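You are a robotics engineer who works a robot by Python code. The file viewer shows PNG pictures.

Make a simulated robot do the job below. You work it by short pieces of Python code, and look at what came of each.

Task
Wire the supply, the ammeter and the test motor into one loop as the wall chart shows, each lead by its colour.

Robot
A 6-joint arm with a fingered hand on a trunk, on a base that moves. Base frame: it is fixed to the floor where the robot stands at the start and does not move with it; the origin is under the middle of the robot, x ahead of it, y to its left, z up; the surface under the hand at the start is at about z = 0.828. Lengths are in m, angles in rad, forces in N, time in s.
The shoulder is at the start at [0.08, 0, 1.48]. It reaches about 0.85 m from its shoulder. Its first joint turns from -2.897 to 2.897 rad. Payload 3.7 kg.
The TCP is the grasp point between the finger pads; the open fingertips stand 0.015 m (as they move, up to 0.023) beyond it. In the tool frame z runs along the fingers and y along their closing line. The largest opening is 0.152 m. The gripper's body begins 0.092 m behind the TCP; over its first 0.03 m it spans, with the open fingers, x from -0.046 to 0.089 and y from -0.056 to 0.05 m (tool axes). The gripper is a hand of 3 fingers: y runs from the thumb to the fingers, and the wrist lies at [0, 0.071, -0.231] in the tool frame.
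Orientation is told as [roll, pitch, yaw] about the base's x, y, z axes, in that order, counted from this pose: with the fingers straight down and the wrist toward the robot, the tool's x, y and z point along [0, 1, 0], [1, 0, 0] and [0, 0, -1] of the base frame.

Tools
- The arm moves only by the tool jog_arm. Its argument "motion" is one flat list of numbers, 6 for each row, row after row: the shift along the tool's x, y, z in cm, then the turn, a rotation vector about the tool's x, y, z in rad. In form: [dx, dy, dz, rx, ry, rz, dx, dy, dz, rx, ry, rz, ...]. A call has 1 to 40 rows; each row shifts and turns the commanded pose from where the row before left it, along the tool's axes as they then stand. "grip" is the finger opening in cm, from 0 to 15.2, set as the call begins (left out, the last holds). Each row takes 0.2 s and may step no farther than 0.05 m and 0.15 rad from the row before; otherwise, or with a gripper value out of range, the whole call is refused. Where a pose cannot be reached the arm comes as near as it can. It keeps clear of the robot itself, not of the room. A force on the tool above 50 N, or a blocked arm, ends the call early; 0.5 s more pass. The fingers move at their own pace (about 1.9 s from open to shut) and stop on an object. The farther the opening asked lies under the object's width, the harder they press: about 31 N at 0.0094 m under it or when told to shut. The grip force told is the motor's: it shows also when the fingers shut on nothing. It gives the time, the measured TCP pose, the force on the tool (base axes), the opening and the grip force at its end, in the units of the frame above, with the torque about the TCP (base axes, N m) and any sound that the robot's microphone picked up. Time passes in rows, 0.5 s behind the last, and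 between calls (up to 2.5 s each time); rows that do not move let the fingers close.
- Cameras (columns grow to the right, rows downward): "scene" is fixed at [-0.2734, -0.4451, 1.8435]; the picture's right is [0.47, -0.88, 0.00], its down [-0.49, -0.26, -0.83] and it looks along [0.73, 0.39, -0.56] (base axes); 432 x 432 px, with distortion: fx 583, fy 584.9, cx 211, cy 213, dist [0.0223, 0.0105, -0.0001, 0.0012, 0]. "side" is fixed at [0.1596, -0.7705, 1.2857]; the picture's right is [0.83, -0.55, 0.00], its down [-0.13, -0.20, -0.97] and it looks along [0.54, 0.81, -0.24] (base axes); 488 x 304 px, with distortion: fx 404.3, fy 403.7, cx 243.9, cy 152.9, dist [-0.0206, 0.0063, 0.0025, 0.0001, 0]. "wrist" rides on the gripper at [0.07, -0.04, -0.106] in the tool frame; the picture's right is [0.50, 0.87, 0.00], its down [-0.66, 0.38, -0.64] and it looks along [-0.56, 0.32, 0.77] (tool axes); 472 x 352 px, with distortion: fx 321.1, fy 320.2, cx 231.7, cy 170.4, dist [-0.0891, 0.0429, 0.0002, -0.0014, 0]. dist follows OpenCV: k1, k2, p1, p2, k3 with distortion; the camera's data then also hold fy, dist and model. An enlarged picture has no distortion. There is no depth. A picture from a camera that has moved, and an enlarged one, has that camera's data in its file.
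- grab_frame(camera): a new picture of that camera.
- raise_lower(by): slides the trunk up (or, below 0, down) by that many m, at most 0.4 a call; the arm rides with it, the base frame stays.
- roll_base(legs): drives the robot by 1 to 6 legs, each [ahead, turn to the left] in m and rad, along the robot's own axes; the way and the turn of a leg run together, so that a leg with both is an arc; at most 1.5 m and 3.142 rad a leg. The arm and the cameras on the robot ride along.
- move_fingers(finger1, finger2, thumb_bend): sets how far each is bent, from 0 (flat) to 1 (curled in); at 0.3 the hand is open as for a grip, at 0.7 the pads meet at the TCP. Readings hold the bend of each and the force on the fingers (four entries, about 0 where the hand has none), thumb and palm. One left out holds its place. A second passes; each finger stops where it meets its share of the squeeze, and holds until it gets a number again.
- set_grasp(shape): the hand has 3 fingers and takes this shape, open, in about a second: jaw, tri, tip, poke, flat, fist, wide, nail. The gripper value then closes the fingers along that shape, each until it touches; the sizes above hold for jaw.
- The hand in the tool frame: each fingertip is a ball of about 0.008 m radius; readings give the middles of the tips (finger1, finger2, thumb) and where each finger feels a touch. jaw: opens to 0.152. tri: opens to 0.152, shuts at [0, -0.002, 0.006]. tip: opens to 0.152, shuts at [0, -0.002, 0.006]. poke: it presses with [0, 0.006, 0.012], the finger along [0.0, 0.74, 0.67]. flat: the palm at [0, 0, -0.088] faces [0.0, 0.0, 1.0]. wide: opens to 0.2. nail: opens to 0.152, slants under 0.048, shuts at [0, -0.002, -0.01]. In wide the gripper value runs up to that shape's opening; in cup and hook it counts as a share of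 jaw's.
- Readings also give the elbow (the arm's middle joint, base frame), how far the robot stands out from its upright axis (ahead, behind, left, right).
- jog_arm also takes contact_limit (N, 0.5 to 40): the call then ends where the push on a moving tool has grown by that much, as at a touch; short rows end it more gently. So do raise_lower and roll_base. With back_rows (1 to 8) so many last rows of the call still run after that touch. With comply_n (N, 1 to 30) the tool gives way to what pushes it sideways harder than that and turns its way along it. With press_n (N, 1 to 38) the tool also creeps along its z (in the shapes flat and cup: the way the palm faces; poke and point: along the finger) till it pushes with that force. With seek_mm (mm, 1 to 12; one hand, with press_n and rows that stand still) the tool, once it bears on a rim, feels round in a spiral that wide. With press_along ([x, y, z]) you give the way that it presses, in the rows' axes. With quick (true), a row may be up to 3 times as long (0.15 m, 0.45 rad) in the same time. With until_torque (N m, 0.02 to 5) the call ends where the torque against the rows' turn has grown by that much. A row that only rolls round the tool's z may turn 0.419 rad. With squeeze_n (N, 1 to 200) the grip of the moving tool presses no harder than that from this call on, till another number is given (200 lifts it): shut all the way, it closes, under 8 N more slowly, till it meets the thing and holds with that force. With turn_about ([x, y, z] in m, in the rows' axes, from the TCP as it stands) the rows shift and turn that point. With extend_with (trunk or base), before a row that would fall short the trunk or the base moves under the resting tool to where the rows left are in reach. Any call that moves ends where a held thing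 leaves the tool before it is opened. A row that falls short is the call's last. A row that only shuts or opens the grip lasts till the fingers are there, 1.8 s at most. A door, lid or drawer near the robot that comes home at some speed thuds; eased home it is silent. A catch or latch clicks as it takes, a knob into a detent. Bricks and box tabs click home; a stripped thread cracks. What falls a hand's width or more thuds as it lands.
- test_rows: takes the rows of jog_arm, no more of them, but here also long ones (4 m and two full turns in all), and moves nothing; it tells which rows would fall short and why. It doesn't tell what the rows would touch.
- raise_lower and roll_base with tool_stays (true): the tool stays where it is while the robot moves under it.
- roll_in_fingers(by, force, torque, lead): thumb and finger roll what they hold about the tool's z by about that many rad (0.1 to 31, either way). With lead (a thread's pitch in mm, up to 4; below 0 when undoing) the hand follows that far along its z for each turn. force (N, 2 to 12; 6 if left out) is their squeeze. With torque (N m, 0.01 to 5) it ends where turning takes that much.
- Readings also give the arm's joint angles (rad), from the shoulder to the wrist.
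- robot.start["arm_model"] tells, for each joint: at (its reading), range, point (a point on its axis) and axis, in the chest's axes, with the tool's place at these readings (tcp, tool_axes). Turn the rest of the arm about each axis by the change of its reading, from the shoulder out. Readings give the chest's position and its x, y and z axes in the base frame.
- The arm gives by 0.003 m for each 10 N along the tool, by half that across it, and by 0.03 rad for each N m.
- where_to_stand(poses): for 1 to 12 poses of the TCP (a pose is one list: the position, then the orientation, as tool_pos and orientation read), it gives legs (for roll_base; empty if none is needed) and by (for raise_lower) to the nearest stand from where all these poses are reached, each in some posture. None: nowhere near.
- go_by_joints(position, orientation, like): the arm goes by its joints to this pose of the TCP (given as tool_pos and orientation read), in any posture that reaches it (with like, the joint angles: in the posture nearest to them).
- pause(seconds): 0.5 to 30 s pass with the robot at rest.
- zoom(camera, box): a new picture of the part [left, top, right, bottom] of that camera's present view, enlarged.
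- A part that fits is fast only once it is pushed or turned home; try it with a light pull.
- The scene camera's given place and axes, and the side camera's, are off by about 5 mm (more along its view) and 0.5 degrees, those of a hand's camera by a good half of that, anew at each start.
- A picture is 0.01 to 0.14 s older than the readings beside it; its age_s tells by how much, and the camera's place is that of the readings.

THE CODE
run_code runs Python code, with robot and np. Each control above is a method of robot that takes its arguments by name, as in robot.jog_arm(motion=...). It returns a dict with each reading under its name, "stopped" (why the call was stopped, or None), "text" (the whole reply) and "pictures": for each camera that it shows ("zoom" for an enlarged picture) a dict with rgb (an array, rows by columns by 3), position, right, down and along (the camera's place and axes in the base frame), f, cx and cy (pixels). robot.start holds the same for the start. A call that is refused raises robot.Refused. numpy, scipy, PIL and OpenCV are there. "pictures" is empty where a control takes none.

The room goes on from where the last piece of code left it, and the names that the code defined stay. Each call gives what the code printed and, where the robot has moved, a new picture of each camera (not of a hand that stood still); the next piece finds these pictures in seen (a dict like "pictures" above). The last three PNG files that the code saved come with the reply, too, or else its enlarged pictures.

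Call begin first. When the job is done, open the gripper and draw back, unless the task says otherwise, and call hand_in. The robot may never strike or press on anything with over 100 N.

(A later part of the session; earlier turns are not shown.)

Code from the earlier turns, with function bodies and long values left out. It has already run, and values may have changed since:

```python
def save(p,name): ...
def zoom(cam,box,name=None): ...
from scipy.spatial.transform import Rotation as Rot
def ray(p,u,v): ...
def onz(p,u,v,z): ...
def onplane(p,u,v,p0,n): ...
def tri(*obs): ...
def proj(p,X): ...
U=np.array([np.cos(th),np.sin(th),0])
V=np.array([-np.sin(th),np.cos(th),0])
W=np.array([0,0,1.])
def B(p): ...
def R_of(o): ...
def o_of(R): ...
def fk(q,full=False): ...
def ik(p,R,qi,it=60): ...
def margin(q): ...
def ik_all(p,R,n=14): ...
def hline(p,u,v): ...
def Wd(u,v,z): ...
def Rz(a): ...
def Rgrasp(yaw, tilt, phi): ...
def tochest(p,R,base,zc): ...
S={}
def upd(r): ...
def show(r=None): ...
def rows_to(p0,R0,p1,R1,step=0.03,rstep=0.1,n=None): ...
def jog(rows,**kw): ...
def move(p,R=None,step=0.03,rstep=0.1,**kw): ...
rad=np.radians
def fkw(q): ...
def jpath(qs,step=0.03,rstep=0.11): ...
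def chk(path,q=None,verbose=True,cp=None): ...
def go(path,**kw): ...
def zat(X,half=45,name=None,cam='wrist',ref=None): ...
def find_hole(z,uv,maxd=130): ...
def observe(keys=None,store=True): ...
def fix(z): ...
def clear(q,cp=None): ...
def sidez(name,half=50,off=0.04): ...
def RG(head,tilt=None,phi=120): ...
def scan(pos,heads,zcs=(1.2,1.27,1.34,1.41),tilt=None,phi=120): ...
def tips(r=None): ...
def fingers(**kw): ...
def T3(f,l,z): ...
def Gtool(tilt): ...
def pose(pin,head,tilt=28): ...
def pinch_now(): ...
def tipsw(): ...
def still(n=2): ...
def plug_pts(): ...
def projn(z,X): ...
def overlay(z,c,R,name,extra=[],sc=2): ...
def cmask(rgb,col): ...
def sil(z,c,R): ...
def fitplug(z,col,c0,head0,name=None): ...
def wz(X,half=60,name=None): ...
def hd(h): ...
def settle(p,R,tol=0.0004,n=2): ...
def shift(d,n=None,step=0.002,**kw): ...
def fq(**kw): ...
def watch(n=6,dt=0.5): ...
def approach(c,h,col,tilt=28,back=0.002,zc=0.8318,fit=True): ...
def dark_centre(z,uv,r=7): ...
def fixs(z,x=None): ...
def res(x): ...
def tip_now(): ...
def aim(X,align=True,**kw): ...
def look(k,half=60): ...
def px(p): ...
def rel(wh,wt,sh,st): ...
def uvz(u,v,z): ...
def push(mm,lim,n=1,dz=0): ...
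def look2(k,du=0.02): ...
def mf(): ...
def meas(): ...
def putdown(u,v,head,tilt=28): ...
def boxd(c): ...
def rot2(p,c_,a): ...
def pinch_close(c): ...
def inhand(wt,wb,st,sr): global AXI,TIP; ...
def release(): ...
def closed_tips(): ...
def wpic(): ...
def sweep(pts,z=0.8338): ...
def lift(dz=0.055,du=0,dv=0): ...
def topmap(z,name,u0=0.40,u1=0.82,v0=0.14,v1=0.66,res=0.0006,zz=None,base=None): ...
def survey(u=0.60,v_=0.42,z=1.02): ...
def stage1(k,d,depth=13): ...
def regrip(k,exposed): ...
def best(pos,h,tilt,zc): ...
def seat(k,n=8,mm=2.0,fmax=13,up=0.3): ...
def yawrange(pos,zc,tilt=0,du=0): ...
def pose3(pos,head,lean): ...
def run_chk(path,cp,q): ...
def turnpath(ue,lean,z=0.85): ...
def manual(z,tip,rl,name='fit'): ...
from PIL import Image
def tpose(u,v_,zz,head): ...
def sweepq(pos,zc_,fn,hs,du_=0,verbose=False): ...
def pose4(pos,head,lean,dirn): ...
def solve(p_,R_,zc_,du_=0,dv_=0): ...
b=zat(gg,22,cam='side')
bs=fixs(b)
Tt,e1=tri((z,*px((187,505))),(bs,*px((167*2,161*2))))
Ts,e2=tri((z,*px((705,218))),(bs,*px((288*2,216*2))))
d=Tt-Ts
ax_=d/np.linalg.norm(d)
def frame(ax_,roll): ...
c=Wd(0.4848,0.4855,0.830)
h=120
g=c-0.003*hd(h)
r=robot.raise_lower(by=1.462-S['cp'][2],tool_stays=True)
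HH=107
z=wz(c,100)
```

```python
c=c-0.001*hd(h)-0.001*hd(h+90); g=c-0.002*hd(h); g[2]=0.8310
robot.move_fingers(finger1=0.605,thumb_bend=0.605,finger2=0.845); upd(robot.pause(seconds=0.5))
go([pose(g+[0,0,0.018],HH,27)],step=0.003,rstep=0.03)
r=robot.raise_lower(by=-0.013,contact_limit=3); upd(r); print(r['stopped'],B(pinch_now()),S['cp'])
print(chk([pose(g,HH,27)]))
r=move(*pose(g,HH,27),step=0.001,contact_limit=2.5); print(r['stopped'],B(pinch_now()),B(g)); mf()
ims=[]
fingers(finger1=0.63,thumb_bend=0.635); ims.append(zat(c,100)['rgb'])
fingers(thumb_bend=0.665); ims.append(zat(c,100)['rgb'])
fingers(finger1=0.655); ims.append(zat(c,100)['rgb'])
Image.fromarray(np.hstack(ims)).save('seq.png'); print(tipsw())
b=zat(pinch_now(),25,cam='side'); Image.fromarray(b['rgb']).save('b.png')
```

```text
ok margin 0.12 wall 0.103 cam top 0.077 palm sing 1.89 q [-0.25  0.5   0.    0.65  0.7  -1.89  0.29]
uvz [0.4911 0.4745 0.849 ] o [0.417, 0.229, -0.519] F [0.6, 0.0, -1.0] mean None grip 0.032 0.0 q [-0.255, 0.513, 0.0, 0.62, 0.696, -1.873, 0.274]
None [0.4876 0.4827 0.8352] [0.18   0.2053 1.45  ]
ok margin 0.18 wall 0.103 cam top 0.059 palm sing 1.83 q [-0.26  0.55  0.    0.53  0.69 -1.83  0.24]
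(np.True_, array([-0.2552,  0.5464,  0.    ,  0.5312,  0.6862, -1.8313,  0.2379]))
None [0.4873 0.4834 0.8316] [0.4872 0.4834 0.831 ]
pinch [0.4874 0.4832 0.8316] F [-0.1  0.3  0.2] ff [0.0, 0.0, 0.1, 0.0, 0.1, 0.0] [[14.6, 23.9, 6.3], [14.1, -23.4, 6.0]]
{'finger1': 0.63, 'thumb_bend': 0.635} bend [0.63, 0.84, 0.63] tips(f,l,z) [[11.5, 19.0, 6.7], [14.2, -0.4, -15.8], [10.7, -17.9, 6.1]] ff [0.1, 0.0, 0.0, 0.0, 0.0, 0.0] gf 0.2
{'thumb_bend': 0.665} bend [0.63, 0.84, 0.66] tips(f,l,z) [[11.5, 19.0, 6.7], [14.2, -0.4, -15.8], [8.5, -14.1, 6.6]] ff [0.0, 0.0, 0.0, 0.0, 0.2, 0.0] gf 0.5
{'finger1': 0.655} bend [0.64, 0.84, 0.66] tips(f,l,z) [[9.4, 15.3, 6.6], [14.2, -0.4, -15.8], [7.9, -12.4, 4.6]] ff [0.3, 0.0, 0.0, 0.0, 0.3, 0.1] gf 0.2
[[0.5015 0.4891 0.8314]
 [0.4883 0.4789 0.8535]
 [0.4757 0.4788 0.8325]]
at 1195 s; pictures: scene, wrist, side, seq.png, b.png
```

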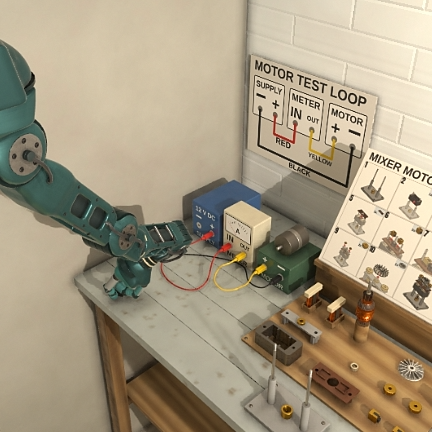

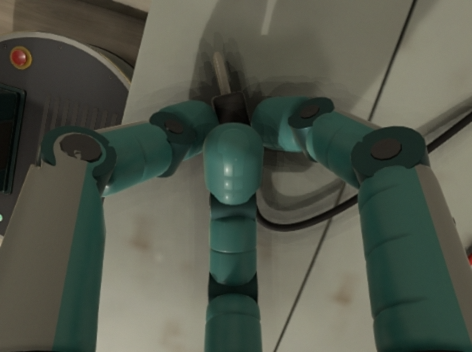

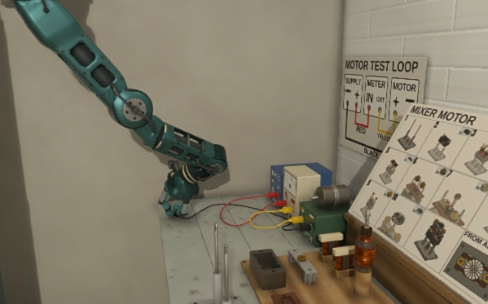

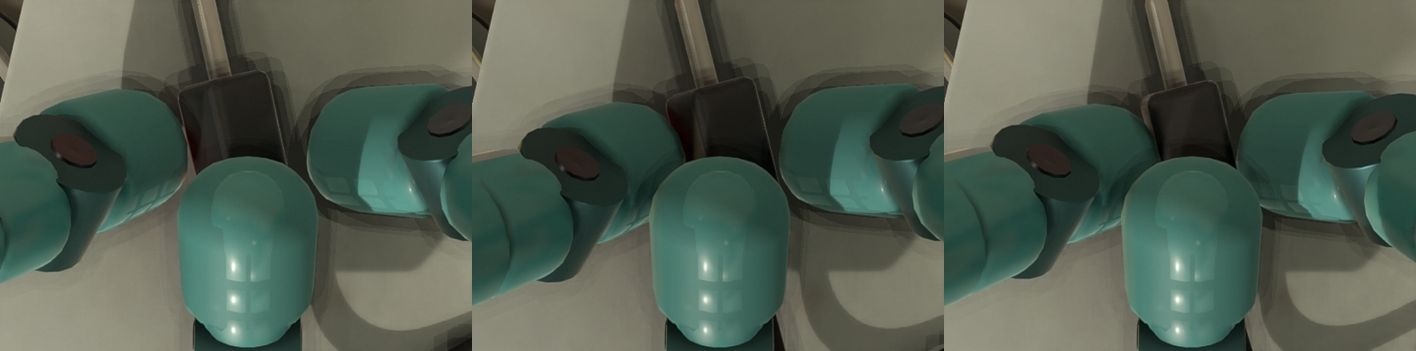

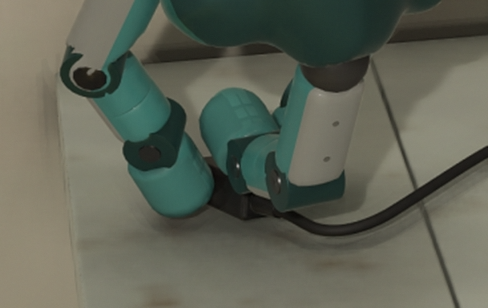

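```python
r=shift(uvz(0,0,-1.3),step=0.0005,contact_limit=2); mf()
ims=[]
fingers(finger1=0.668); watch(1); ims.append(zat(c,100)['rgb'])
fingers(thumb_bend=0.675); watch(1); ims.append(zat(c,100)['rgb'])
Image.fromarray(np.hstack(ims)).save('seq.png'); print(tipsw())
b=zat(pinch_now(),25,cam='side'); Image.fromarray(b['rgb']).save('b.png')
```

```text
STOPPED: stopped in row 3: the held thing left the tool; the commanded pose is now the measured one
pinch [0.4875 0.4848 0.8315] F [-0.3 -0.1  1.7] ff [3.7, 0.1, 0.0, 0.1, 0.1, 0.1] [[8.4, 13.6, 7.5], [9.2, -14.9, 5.5]]
{'finger1': 0.668} bend [0.66, 0.84, 0.62] tips(f,l,z) [[8.5, 12.7, 7.4], [14.2, -0.4, -15.8], [8.9, -16.1, 2.3]] ff [5.6, 0.1, 0.0, 0.1, 0.6, 0.0] gf 3.0
1199.6 [0.65, 0.84, 0.66] [[8.6, 15.0, 4.4], [14.2, -0.4, -15.8], [8.7, -15.3, 6.8]] [0.0, 0.1, 0.1, 0.0, 0.6, 0.0] 0.6 [0.88, 0.62, 2.61]
{'thumb_bend': 0.675} bend [0.66, 0.84, 0.66] tips(f,l,z) [[8.6, 14.5, 6.1], [14.2, -0.4, -15.8], [5.5, -10.3, 4.0]] ff [4.8, 0.0, 0.1, 0.0, 4.8, 0.1] gf 5.0
1201.4 [0.66, 0.84, 0.68] [[8.7, 13.7, 4.0], [14.2, -0.4, -15.8], [6.4, -10.5, 5.4]] [5.0, 0.0, 0.1, 0.0, 6.9, 0.0] 6.0 [-0.25, -0.6, 1.04]
[[0.501  0.4881 0.8329]
 [0.4887 0.4801 0.853 ]
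 [0.4783 0.4797 0.8306]]
at 1201 s; pictures: scene, wrist, side, seq.png, b.png
```

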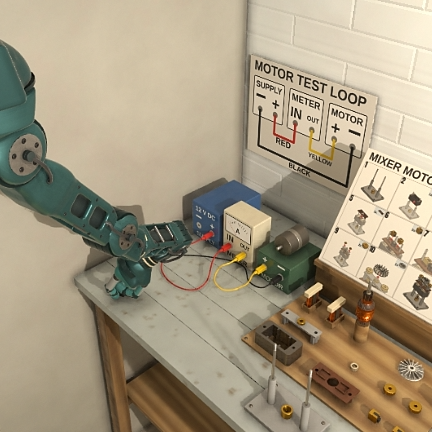

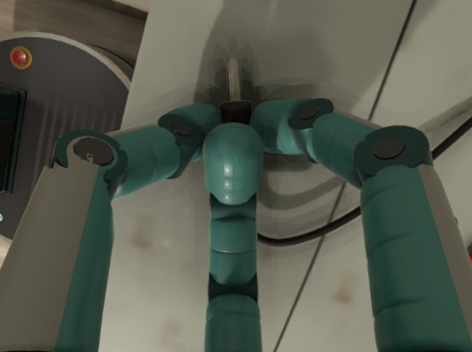

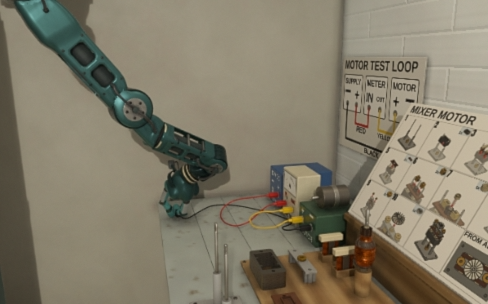

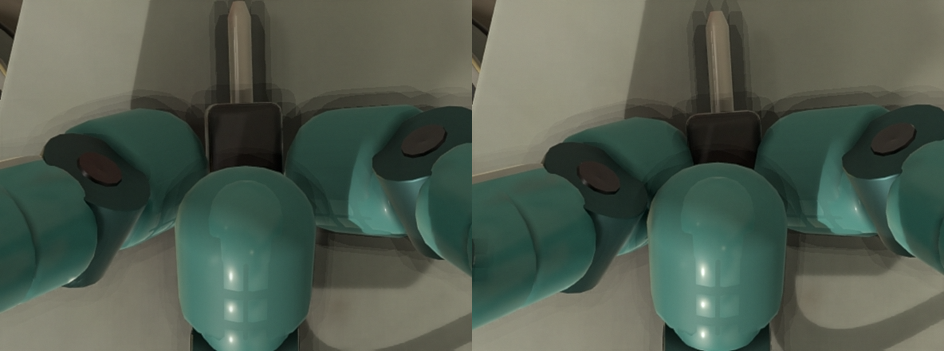

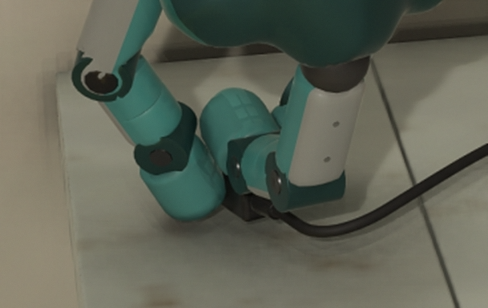

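```python
ims=[]
r=shift(uvz(0,0,7),step=0.001); print(r['stopped']); watch(2); ims.append(zat(pinch_now(),80)['rgb'])
Image.fromarray(np.hstack(ims)).save('seq.png'); print(tipsw())
b=zat(pinch_now(),25,cam='side'); Image.fromarray(b['rgb']).save('b.png')
```

```text
None
1203.6 [0.66, 0.84, 0.68] [[8.7, 13.7, 4.0], [14.2, -0.4, -15.8], [6.4, -12.0, 6.8]] [4.7, 0.0, 0.1, 0.0, 4.7, 0.0] 4.7 [0.01, 0.12, -0.08]
1204.1 [0.66, 0.84, 0.68] [[8.7, 13.7, 4.0], [14.2, -0.4, -15.8], [6.4, -12.0, 6.8]] [4.7, 0.0, 0.0, 0.1, 4.7, 0.1] 4.7 [0.26, 0.11, 0.04]
[[0.5008 0.4869 0.8384]
 [0.4885 0.4789 0.8585]
 [0.4764 0.4786 0.8348]]
at 1204 s; pictures: scene, wrist, side, seq.png, b.png
```

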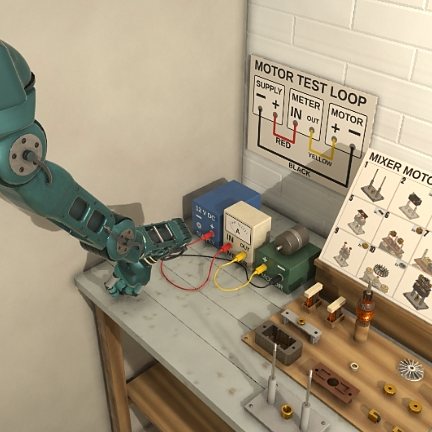

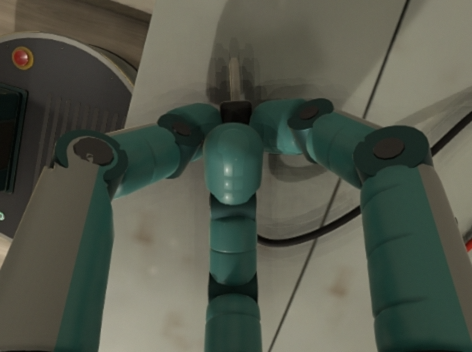

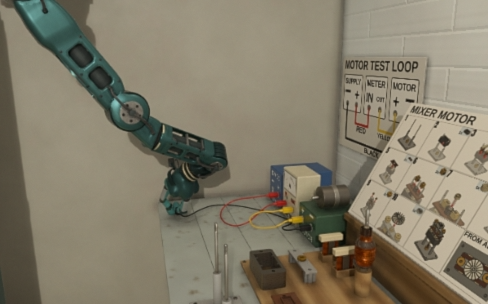

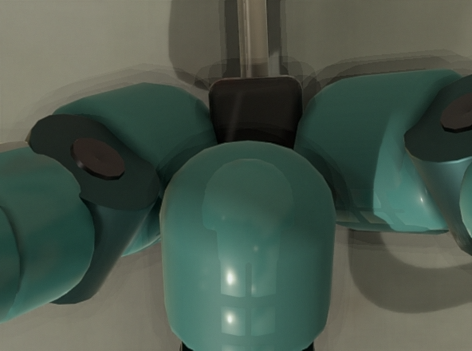

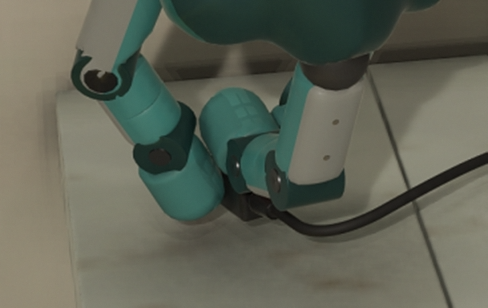

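```python
fingers(finger1=0.682); watch(3)
a=zat(pinch_now(),80); Image.fromarray(a['rgb']).save('a.png'); print(tipsw())
```

```text
{'finger1': 0.682} bend [0.62, 0.84, 0.67] tips(f,l,z) [[12.0, 19.2, 9.2], [14.2, -0.4, -15.8], [3.2, -5.2, 1.3]] ff [0.5, 0.0, 0.1, 0.0, 0.0, 0.1] gf 0.6
1205.9 [0.62, 0.84, 0.69] [[11.4, 21.0, 5.5], [14.2, -0.4, -15.8], [2.2, -2.9, -0.3]] [1.1, 0.0, 0.1, 0.1, 0.0, 0.1] 1.0 [-0.03, -0.27, -0.2]
1206.4 [0.62, 0.84, 0.7] [[13.0, 21.0, 4.0], [14.2, -0.4, -15.8], [0.9, -2.6, 0.5]] [0.6, 0.0, 0.1, 0.1, 0.1, 0.0] 0.3 [-0.53, -0.04, 0.01]
1206.9 [0.62, 0.84, 0.71] [[13.8, 22.6, 1.8], [14.2, -0.4, -15.8], [0.9, -2.6, 0.5]] [0.3, 0.0, 0.0, 0.0, 0.0, 0.0] 0.2 [0.0, 0.33, -0.28]
[[0.5084 0.4929 0.8427]
 [0.4886 0.4789 0.8585]
 [0.4878 0.474  0.838 ]]
at 1207 s; pictures: scene, wrist, side, a.png
```

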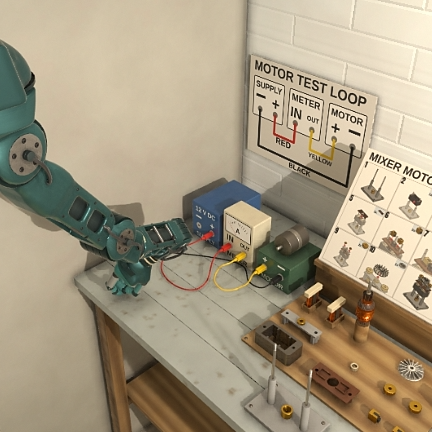

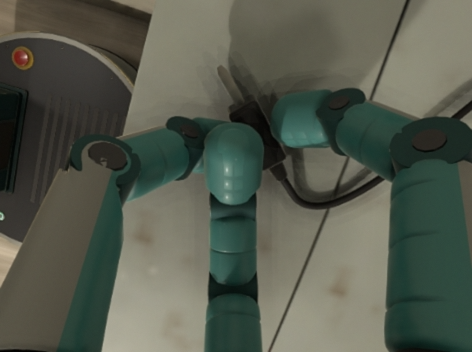

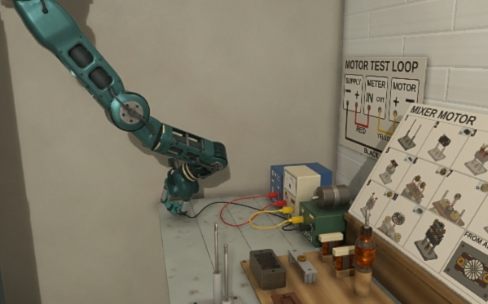

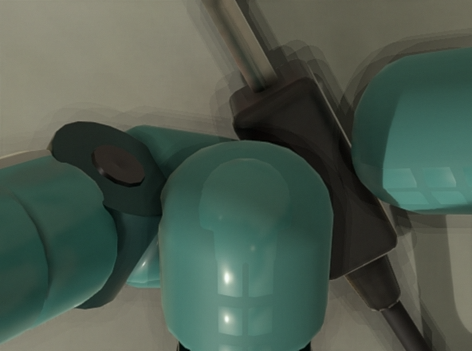

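```python
fingers(finger1=0.56,thumb_bend=0.56)
r=shift(uvz(0,0,8),step=0.002)
fingers(finger2=0.6)
z=wz(Wd(0.492,0.483,0.83),100); overlay(z,None,None,'fit'); print(B(pinch_now()),S['q'])
b=zat(Wd(0.492,0.483,0.83),25,cam='side'); Image.fromarray(b['rgb']).save('b.png')
```

```text
{'finger1': 0.56, 'thumb_bend': 0.56} bend [0.56, 0.84, 0.58] tips(f,l,z) [[17.8, 30.0, 6.2], [14.2, -0.4, -15.8], [13.5, -23.6, 1.6]] ff [0.0, 0.1, 0.0, 0.0, 0.0, 0.0] gf 0.1
{'finger2': 0.6} bend [0.56, 0.61, 0.56] tips(f,l,z) [[17.8, 30.0, 6.2], [-25.9, -0.1, 5.7], [17.2, -27.8, 5.0]] ff [0.1, 0.0, 0.0, 0.0, 0.0, 0.1] gf 0.0
[0.4879 0.4839 0.8456] [-0.255  0.478  0.     0.728  0.714 -1.929  0.325]
at 1210 s; pictures: scene, wrist, side, fit.png, b.png
```

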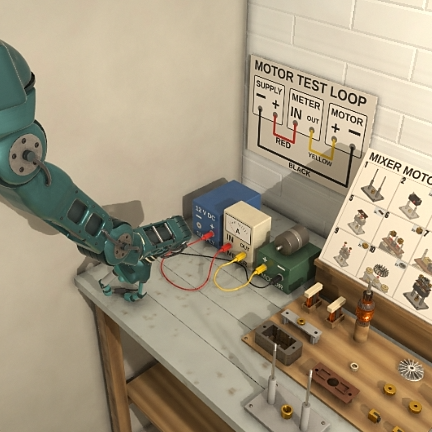

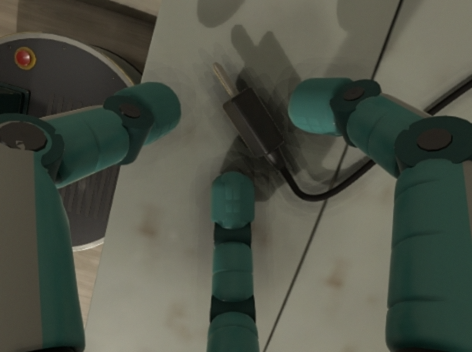

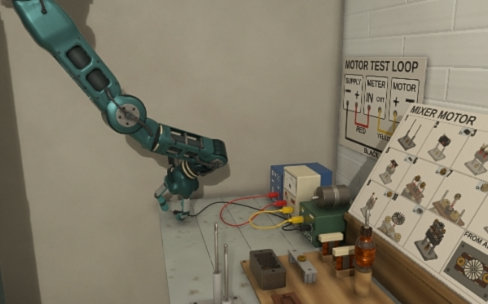

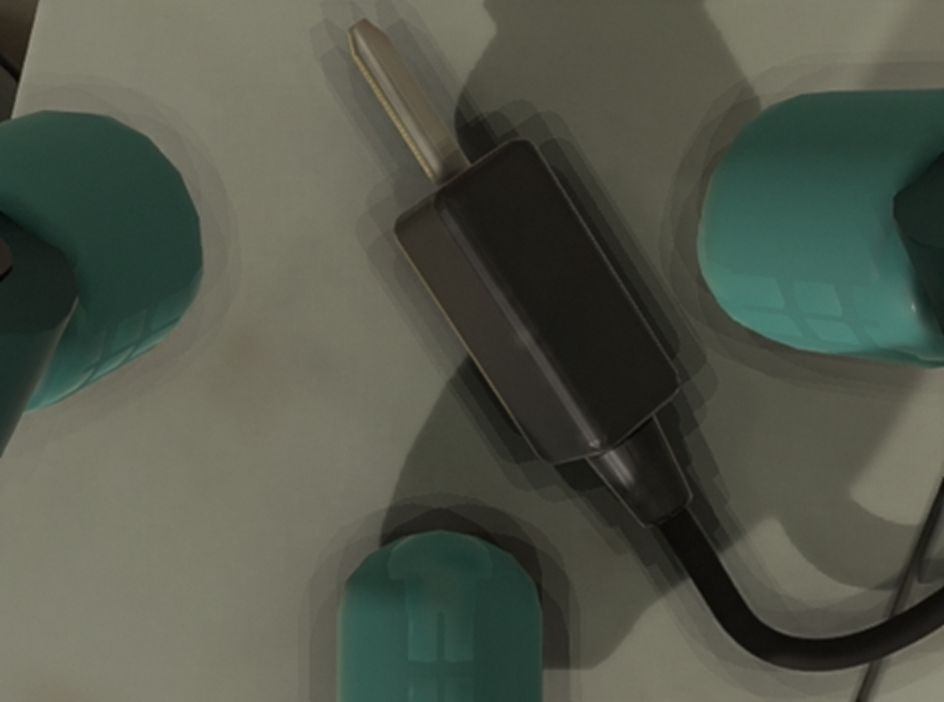

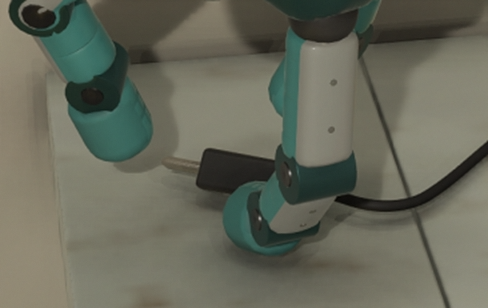

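```python
Tp_=onz(z,*px((359,25)),0.830); E_=onz(z,*px((668,512)),0.830); d=Tp_-E_; h=np.degrees(np.arctan2(d@V,d@U))%360
c=(Tp_+E_)/2-0.0037*d/np.linalg.norm(d); print(B(c),h,np.linalg.norm(d)); overlay(z,c,frame(hd(h),25),'fit')
g=c-0.004*hd(h); g[2]=0.8312
for hh in (112,116,120):
  for t_ in (20,24,27):
    print(hh,t_,[(zc_,[solve(*pose(g+[0,0,dz_],hh,t_),zc_) for dz_ in (0.008,0,-0.003)]) for zc_ in (1.425,1.43,1.435,1.44,1.445)])
```

```text
[0.4971 0.4881 0.83  ] 140.59841063113547 0.056866024695858726
112 20 [(1.425, [0.0, 0.04, 0.06]), (1.43, [0.02, 0.07, 0.08]), (1.435, [0.05, 0.1, 0.11]), (1.44, [0.08, 0.13, 0.15]), (1.445, [0.11, 0.17, 0.19])]
112 24 [(1.425, [0.01, 0.06, 0.08]), (1.43, [0.04, 0.09, 0.11]), (1.435, [0.07, 0.13, 0.15]), (1.44, [0.1, 0.18, 0.23]), (1.445, [0.14, -1, -1])]
112 27 [(1.425, [0.03, 0.08, 0.11]), (1.43, [0.06, 0.13, 0.16]), (1.435, [0.1, 0.21, -1]), (1.44, [0.15, -1, -1]), (1.445, [-1, -1, -1])]
116 20 [(1.425, [-1, 0.04, 0.06]), (1.43, [0.03, 0.08, 0.1]), (1.435, [0.06, 0.11, 0.14]), (1.44, [0.09, 0.16, 0.2]), (1.445, [0.13, 0.24, -1])]
116 24 [(1.425, [0.02, 0.08, 0.11]), (1.43, [0.06, 0.13, 0.18]), (1.435, [0.1, -1, -1]), (1.44, [0.16, -1, -1]), (1.445, [-1, -1, -1])]
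116 27 [(1.425, [0.06, -1, -1]), (1.43, [0.11, -1, -1]), (1.435, [-1, -1, -1]), (1.44, [-1, -1, -1]), (1.445, [-1, -1, -1])]
120 20 [(1.425, [0.0, 0.06, 0.09]), (1.43, [0.04, 0.1, 0.14]), (1.435, [0.08, 0.17, -1]), (1.44, [0.13, -1, -1]), (1.445, [-1, -1, -1])]
120 24 [(1.425, [0.05, -1, -1]), (1.43, [0.11, -1, -1]), (1.435, [-1, -1, -1]), (1.44, [-1, -1, -1]), (1.445, [-1, -1, -1])]
120 27 [(1.425, [-1, -1, -1]), (1.43, [-1, -1, -1]), (1.435, [-1, -1, -1]), (1.44, [-1, -1, -1]), (1.445, [-1, -1, -1])]
at 1210 s; pictures: fit.png
```

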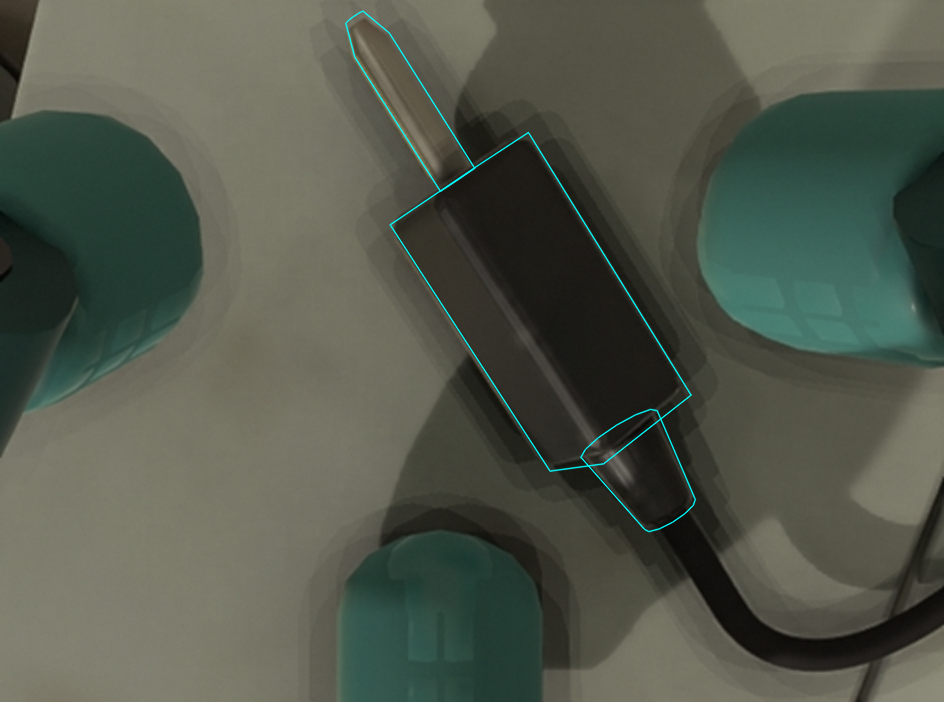

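```python
HH=116; TL=23
robot.move_fingers(finger1=0.595,thumb_bend=0.595,finger2=0.845); upd(robot.pause(seconds=0.5))
r=robot.raise_lower(by=1.4465-S['cp'][2],tool_stays=True); upd(r); print(S['cp'])
g=c-0.003*hd(h); g[2]=0.8312
go([pose(g+[0,0,0.0145],HH,TL)],step=0.003,rstep=0.03)
r=robot.raise_lower(by=-0.012,contact_limit=3); upd(r); print(r['stopped'],B(pinch_now()),S['cp'])
print(chk([pose(g,HH,TL)]))
r=move(*pose(g,HH,TL),step=0.001,contact_limit=2.5); print(r['stopped'],B(pinch_now()),B(g)); mf()
ims=[zat(c,100)['rgb']]
fingers(finger1=0.672); ims.append(zat(c,100)['rgb'])
Image.fromarray(np.hstack(ims)).save('seq.png'); print(tipsw())
```

```text
[0.1822 0.2061 1.4471]
ok margin 0.08 wall 0.092 cam top 0.076 palm sing 1.88 q [-0.31  0.65  0.    0.45  0.57 -1.88  0.2 ]
uvz [0.5038 0.4768 0.8478] o [0.354, 0.195, -0.378] F [-0.1, 0.0, -1.0] mean None grip 0.0354 0.0 q [-0.307, 0.641, 0.0, 0.468, 0.569, -1.885, 0.202]
None [0.5001 0.4862 0.8349] [0.1809 0.2062 1.4351]
ok margin 0.18 wall 0.092 cam top 0.064 palm sing 1.83 q [-0.31  0.69  0.    0.35  0.56 -1.83  0.16]
(np.True_, array([-0.3088,  0.6914,  0.    ,  0.3488,  0.5561, -1.8282,  0.1644]))
None [0.4988 0.4863 0.8315] [0.4995 0.4862 0.8312]
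pinch [0.4979 0.4856 0.8295] F [-0.   0.1  0.1] ff [0.0, 0.0, 0.1, 0.1, 0.0, 0.0] [[14.4, 25.5, 6.0], [14.5, -24.9, 6.5]]
{'finger1': 0.672} bend [0.72, 0.84, 0.59] tips(f,l,z) [[2.9, 5.2, 3.0], [12.9, -1.1, -15.9], [14.5, -24.9, 6.5]] ff [2.3, 0.1, 0.0, 0.1, 0.0, 0.1] gf 1.2
[[0.5053 0.4821 0.8302]
 [0.4989 0.481  0.8516]
 [0.473  0.4797 0.8316]]
at 1219 s; pictures: scene, wrist, side, seq.png
```

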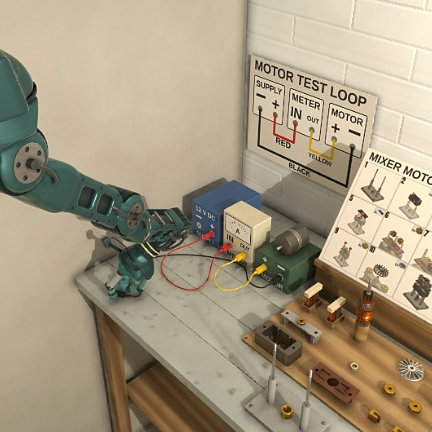

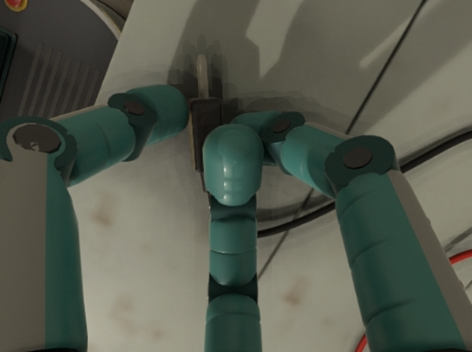

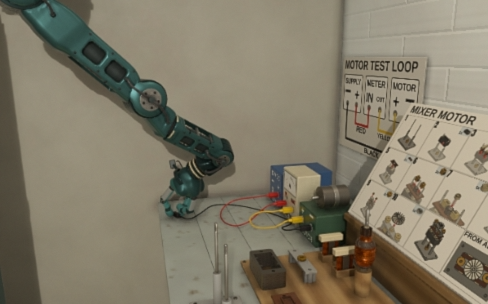

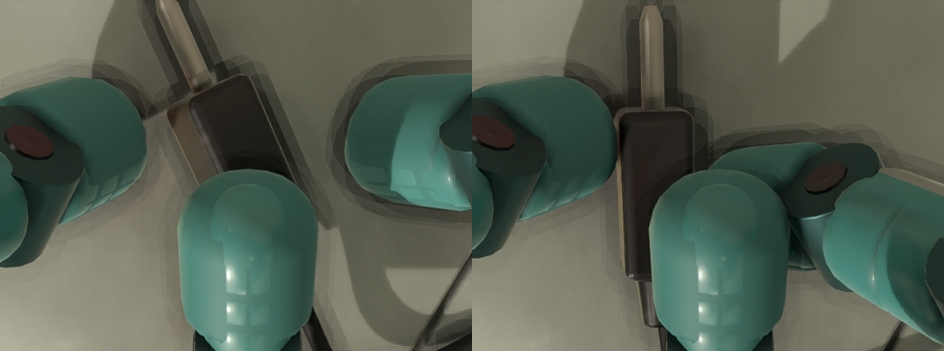

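```python
r=shift(uvz(0,0,1.5),step=0.0005); watch(2); ims=[zat(c,100)['rgb']]; print(B(pinch_now()),tipsw())
Image.fromarray(np.hstack(ims)).save('seq.png')
b=zat(pinch_now(),25,cam='side'); Image.fromarray(b['rgb']).save('b.png')
```

```text
1220.8 [0.61, 0.84, 0.59] [[10.6, 18.2, 10.0], [12.9, -1.1, -15.9], [14.5, -24.9, 6.5]] [5.4, 0.0, 0.0, 0.1, 0.0, 0.0] 2.2 [0.94, 1.27, 5.0]
1221.3 [0.61, 0.84, 0.59] [[10.6, 18.2, 10.0], [12.9, -1.1, -15.9], [14.5, -24.9, 6.5]] [5.4, 0.1, 0.0, 0.0, 0.1, 0.0] 2.3 [0.81, 1.15, 5.76]
[0.499  0.487  0.8326] [[0.5136 0.4984 0.8298]
 [0.4999 0.4825 0.8544]
 [0.4741 0.4813 0.8343]]
at 1221 s; pictures: scene, wrist, side, seq.png, b.png
```

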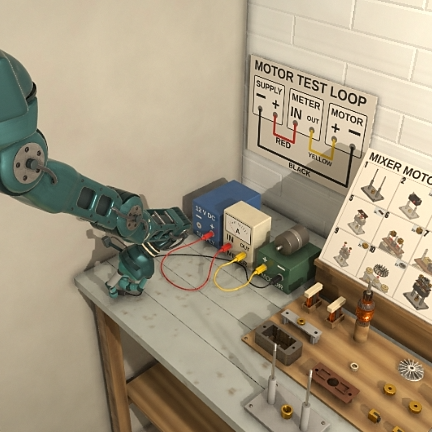

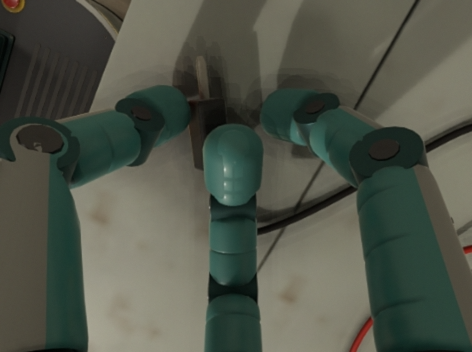

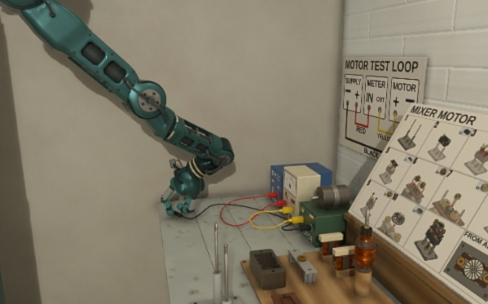

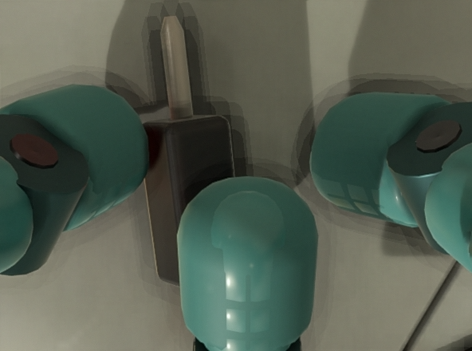

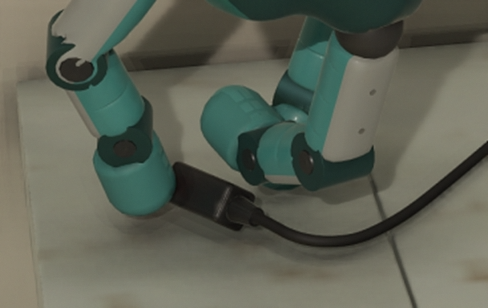

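```python
fingers(finger1=0.59); watch(1)
z=wz(pinch_now()+0.008*hd(HH+90),100); overlay(z,None,None,'fit'); print(B(pinch_now()),S['q'],S['cp'])
```

```text
{'finger1': 0.59} bend [0.61, 0.84, 0.59] tips(f,l,z) [[12.6, 21.5, 9.3], [12.9, -1.1, -15.9], [14.5, -24.9, 6.5]] ff [2.8, 0.0, 0.0, 0.0, 0.1, 0.1] gf 1.8
1223.0 [0.62, 0.84, 0.59] [[10.8, 18.6, 8.7], [12.9, -1.1, -15.9], [14.5, -24.9, 6.5]] [1.1, 0.0, 0.0, 0.0, 0.0, 0.0] 0.3 [0.31, 0.47, 3.64]
[0.4995 0.4866 0.8322] [-0.311  0.679  0.     0.379  0.559 -1.845  0.173] [0.1802 0.2062 1.4351]
at 1223 s; pictures: scene, wrist, side, fit.png
```

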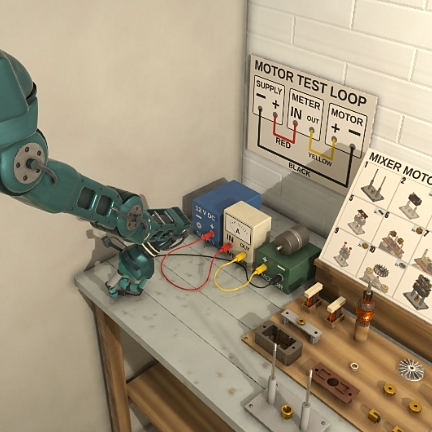

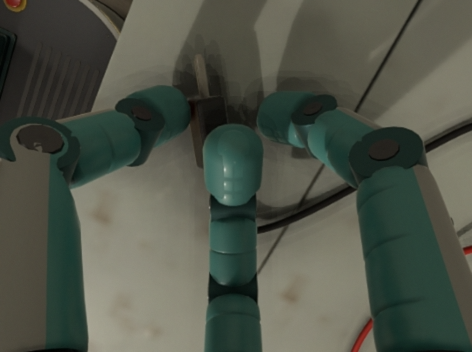

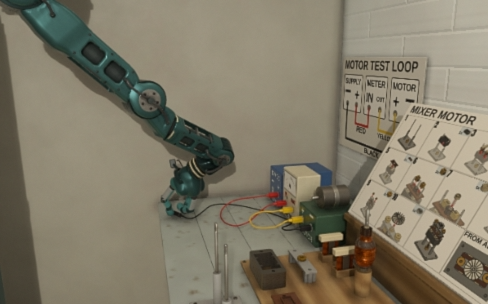

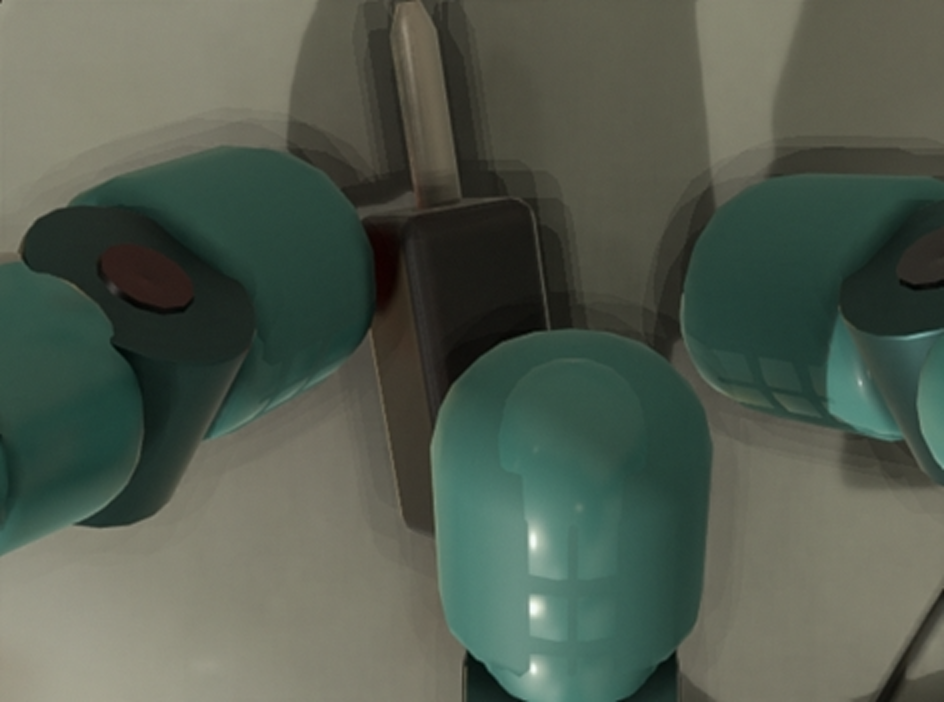

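```python
Tp_=onz(z,*px((410,3)),0.830); Fp=onz(z,*px((437,205)),0.830); d=Tp_-Fp; h=np.degrees(np.arctan2(d@V,d@U))%360
c=Fp-0.015*d/np.linalg.norm(d); print(B(c),h,np.linalg.norm(d))
r=shift(uvz(0,0,3),step=0.001); watch(1)
g=c-0.003*hd(h); g[2]=0.8315
print(chk([pose(g+[0,0,0.003],HH,24),pose(g,HH,24)]))
r=move(*pose(g+[0,0,0.003],HH,24),step=0.002,contact_limit=3); print(r['stopped'])
r=move(*pose(g,HH,24),step=0.001,contact_limit=2); print(r['stopped'],B(pinch_now()),B(g)); mf()
ims=[zat(c,100)['rgb']]
fingers(finger1=0.62,thumb_bend=0.65); ims.append(zat(c,100)['rgb'])
fingers(thumb_bend=0.675); ims.append(zat(c,100)['rgb'])
Image.fromarray(np.hstack(ims)).save('seq.png'); print(tipsw())
```

```text
[0.4922 0.4794 0.83  ] 122.89131398371782 0.016838129552682893
1225.2 [0.59, 0.84, 0.59] [[14.6, 24.4, 8.2], [12.9, -1.1, -15.9], [14.5, -24.9, 6.5]] [0.1, 0.1, 0.0, 0.0, 0.1, 0.1] 0.0 [0.48, 0.38, -0.19]
ok margin 0.08 wall 0.104 cam top 0.063 palm sing 1.91 q [-0.28  0.62  0.    0.49  0.56 -1.91  0.18]
(np.True_, array([-0.2841,  0.6187,  0.    ,  0.4916,  0.5636, -1.906 ,  0.1784]))
None
None [0.4923 0.4781 0.8316] [0.4938 0.4768 0.8315]
pinch [0.4922 0.4782 0.8318] F [-0.1  0.   0.3] ff [0.0, 0.0, 0.0, 0.1, 0.0, 0.0] [[14.6, 24.4, 8.2], [14.5, -24.9, 6.5]]
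{'finger1': 0.62, 'thumb_bend': 0.65} bend [0.62, 0.84, 0.65] tips(f,l,z) [[12.2, 21.4, 6.6], [12.9, -1.1, -15.9], [8.6, -15.0, 4.7]] ff [0.1, 0.1, 0.0, 0.0, 0.0, 0.0] gf 0.0
{'thumb_bend': 0.675} bend [0.62, 0.84, 0.65] tips(f,l,z) [[10.9, 18.5, 6.1], [12.9, -1.1, -15.9], [6.5, -11.9, 3.8]] ff [0.7, 0.0, 0.0, 0.0, 0.0, 0.0] gf 0.0
[[0.508  0.4886 0.8324]
 [0.4936 0.4735 0.8533]
 [0.4828 0.4708 0.8327]]
at 1231 s; pictures: scene, wrist, side, seq.png
```

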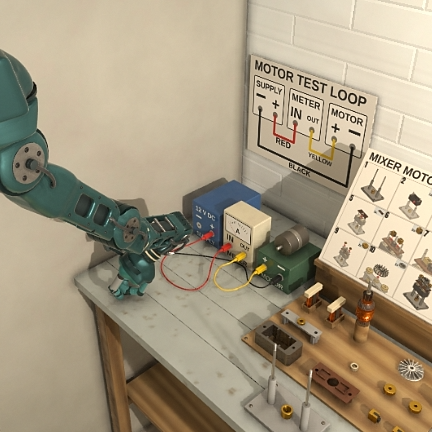

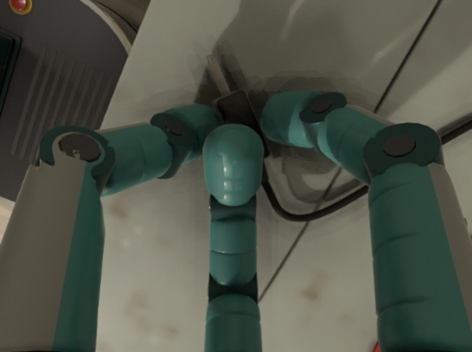

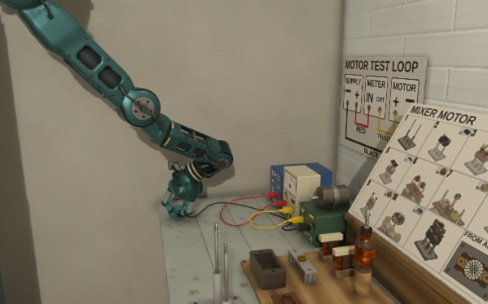

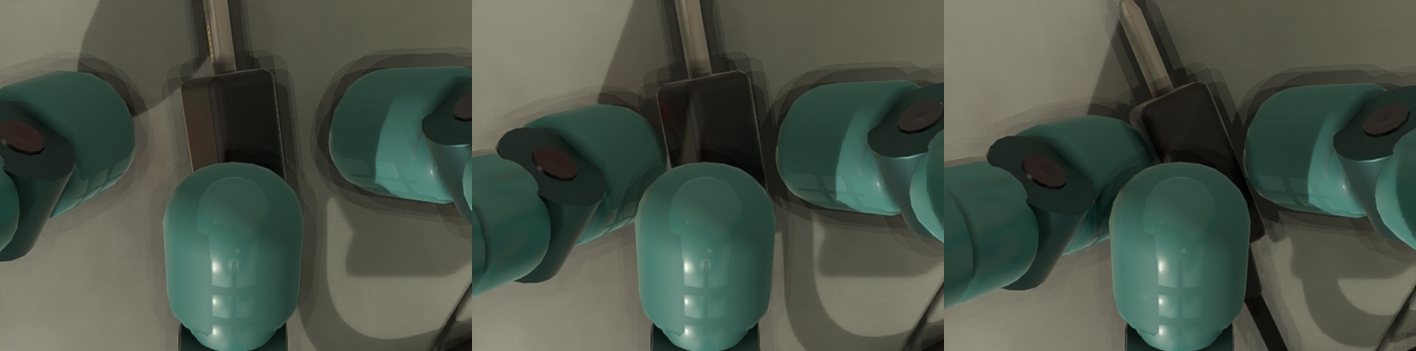

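```python
watch(1); ims=[zat(c,100)['rgb']]
fingers(finger1=0.69); watch(3); ims.append(zat(c,100)['rgb'])
Image.fromarray(np.hstack(ims)).save('seq.png'); print(tipsw())
b=zat(pinch_now(),25,cam='side'); Image.fromarray(b['rgb']).save('b.png')
```

```text
1232.2 [0.61, 0.84, 0.76] [[14.0, 21.5, 6.7], [12.9, -1.1, -15.9], [2.8, -5.2, 3.0]] [0.9, 0.0, 0.1, 0.0, 1.3, 0.0] 0.6 [-0.65, -0.02, 1.07]
{'finger1': 0.69} bend [0.66, 0.84, 0.7] tips(f,l,z) [[7.0, 12.1, 9.3], [13.3, -0.5, -17.1], [7.1, -11.1, 9.4]] ff [16.9, 0.0, 0.0, 0.0, 13.9, 0.1] gf 15.6
1234.0 [0.72, 0.84, 0.62] [[3.2, 5.0, 3.8], [13.3, -0.5, -17.1], [10.5, -17.7, 5.6]] [10.3, 0.1, 0.0, 0.0, 7.9, 0.1] 9.3 [0.8, 1.13, 5.36]
1234.5 [0.72, 0.84, 0.62] [[1.6, 3.1, 2.7], [13.3, -0.5, -17.1], [10.8, -20.1, 5.6]] [9.9, 0.1, 0.1, 0.0, 7.7, 0.0] 8.7 [0.65, 0.36, 2.55]
1235.0 [0.72, 0.84, 0.62] [[1.6, 3.1, 2.7], [13.3, -0.5, -17.1], [10.8, -20.1, 5.6]] [9.7, 0.1, 0.0, 0.1, 7.9, 0.0] 8.4 [0.71, 0.4, 2.69]
[[0.4979 0.4727 0.8312]
 [0.4934 0.4735 0.8541]
 [0.4728 0.4711 0.8323]]
at 1235 s; pictures: scene, wrist, side, seq.png, b.png
```

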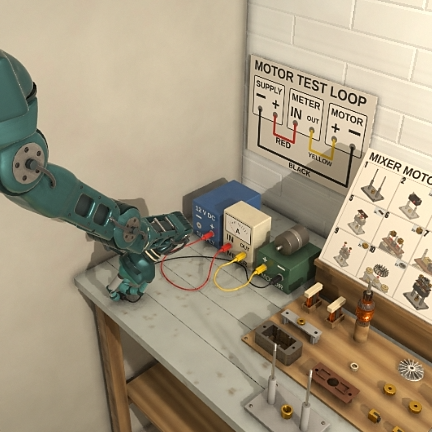

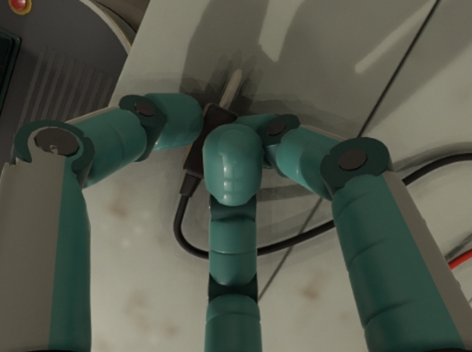

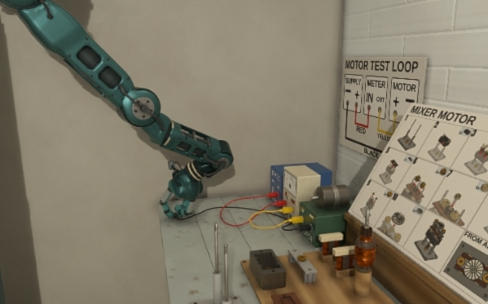

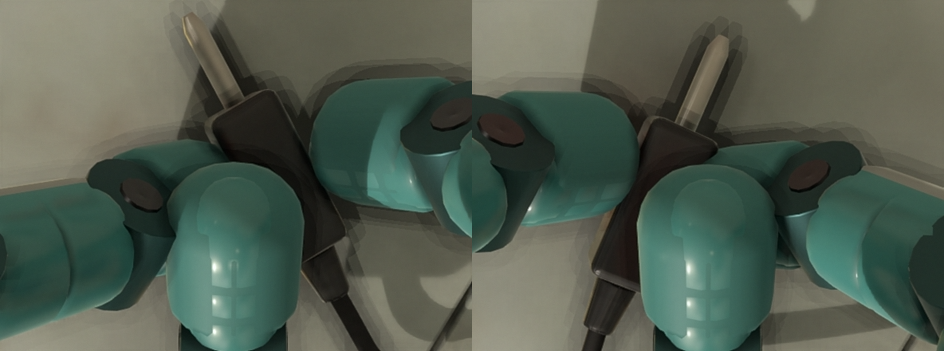

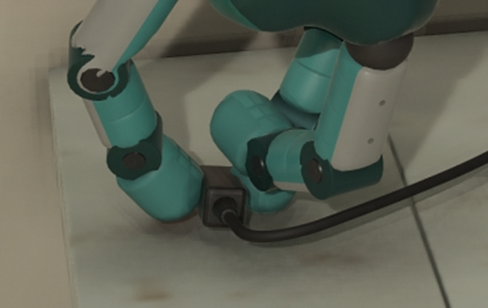

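```python
r=robot.raise_lower(by=0.006); upd(r); print(r['stopped']); watch(4); ims=[zat(pinch_now(),100)['rgb']]
Image.fromarray(np.hstack(ims)).save('seq.png'); print(tipsw())
b=zat(pinch_now(),25,cam='side'); Image.fromarray(b['rgb']).save('b.png')
```

```text
None
1236.3 [0.73, 0.84, 0.62] [[1.6, 3.1, 2.7], [13.3, -0.5, -17.1], [10.8, -20.1, 5.6]] [8.3, 0.1, 0.0, 0.0, 8.3, 0.0] 8.2 [-0.06, 0.06, -0.11]
1236.8 [0.73, 0.84, 0.62] [[1.6, 3.1, 2.7], [13.3, -0.5, -17.1], [10.8, -20.1, 5.6]] [8.4, 0.0, 0.0, 0.0, 8.3, 0.0] 8.4 [-0.38, 0.04, -0.02]
1237.3 [0.73, 0.84, 0.62] [[1.6, 3.1, 2.7], [13.3, -0.5, -17.1], [10.8, -20.1, 5.6]] [8.2, 0.1, 0.0, 0.0, 8.4, 0.0] 8.6 [-0.03, 0.23, -0.02]
1237.9 [0.73, 0.84, 0.62] [[1.6, 3.1, 2.7], [13.3, -0.5, -17.1], [10.8, -20.1, 5.6]] [8.3, 0.0, 0.1, 0.0, 8.3, 0.0] 8.1 [-0.25, 0.09, -0.06]
[[0.4981 0.4719 0.8368]
 [0.4937 0.4727 0.8597]
 [0.4731 0.4703 0.8379]]
at 1238 s; pictures: scene, wrist, side, seq.png, b.png
```

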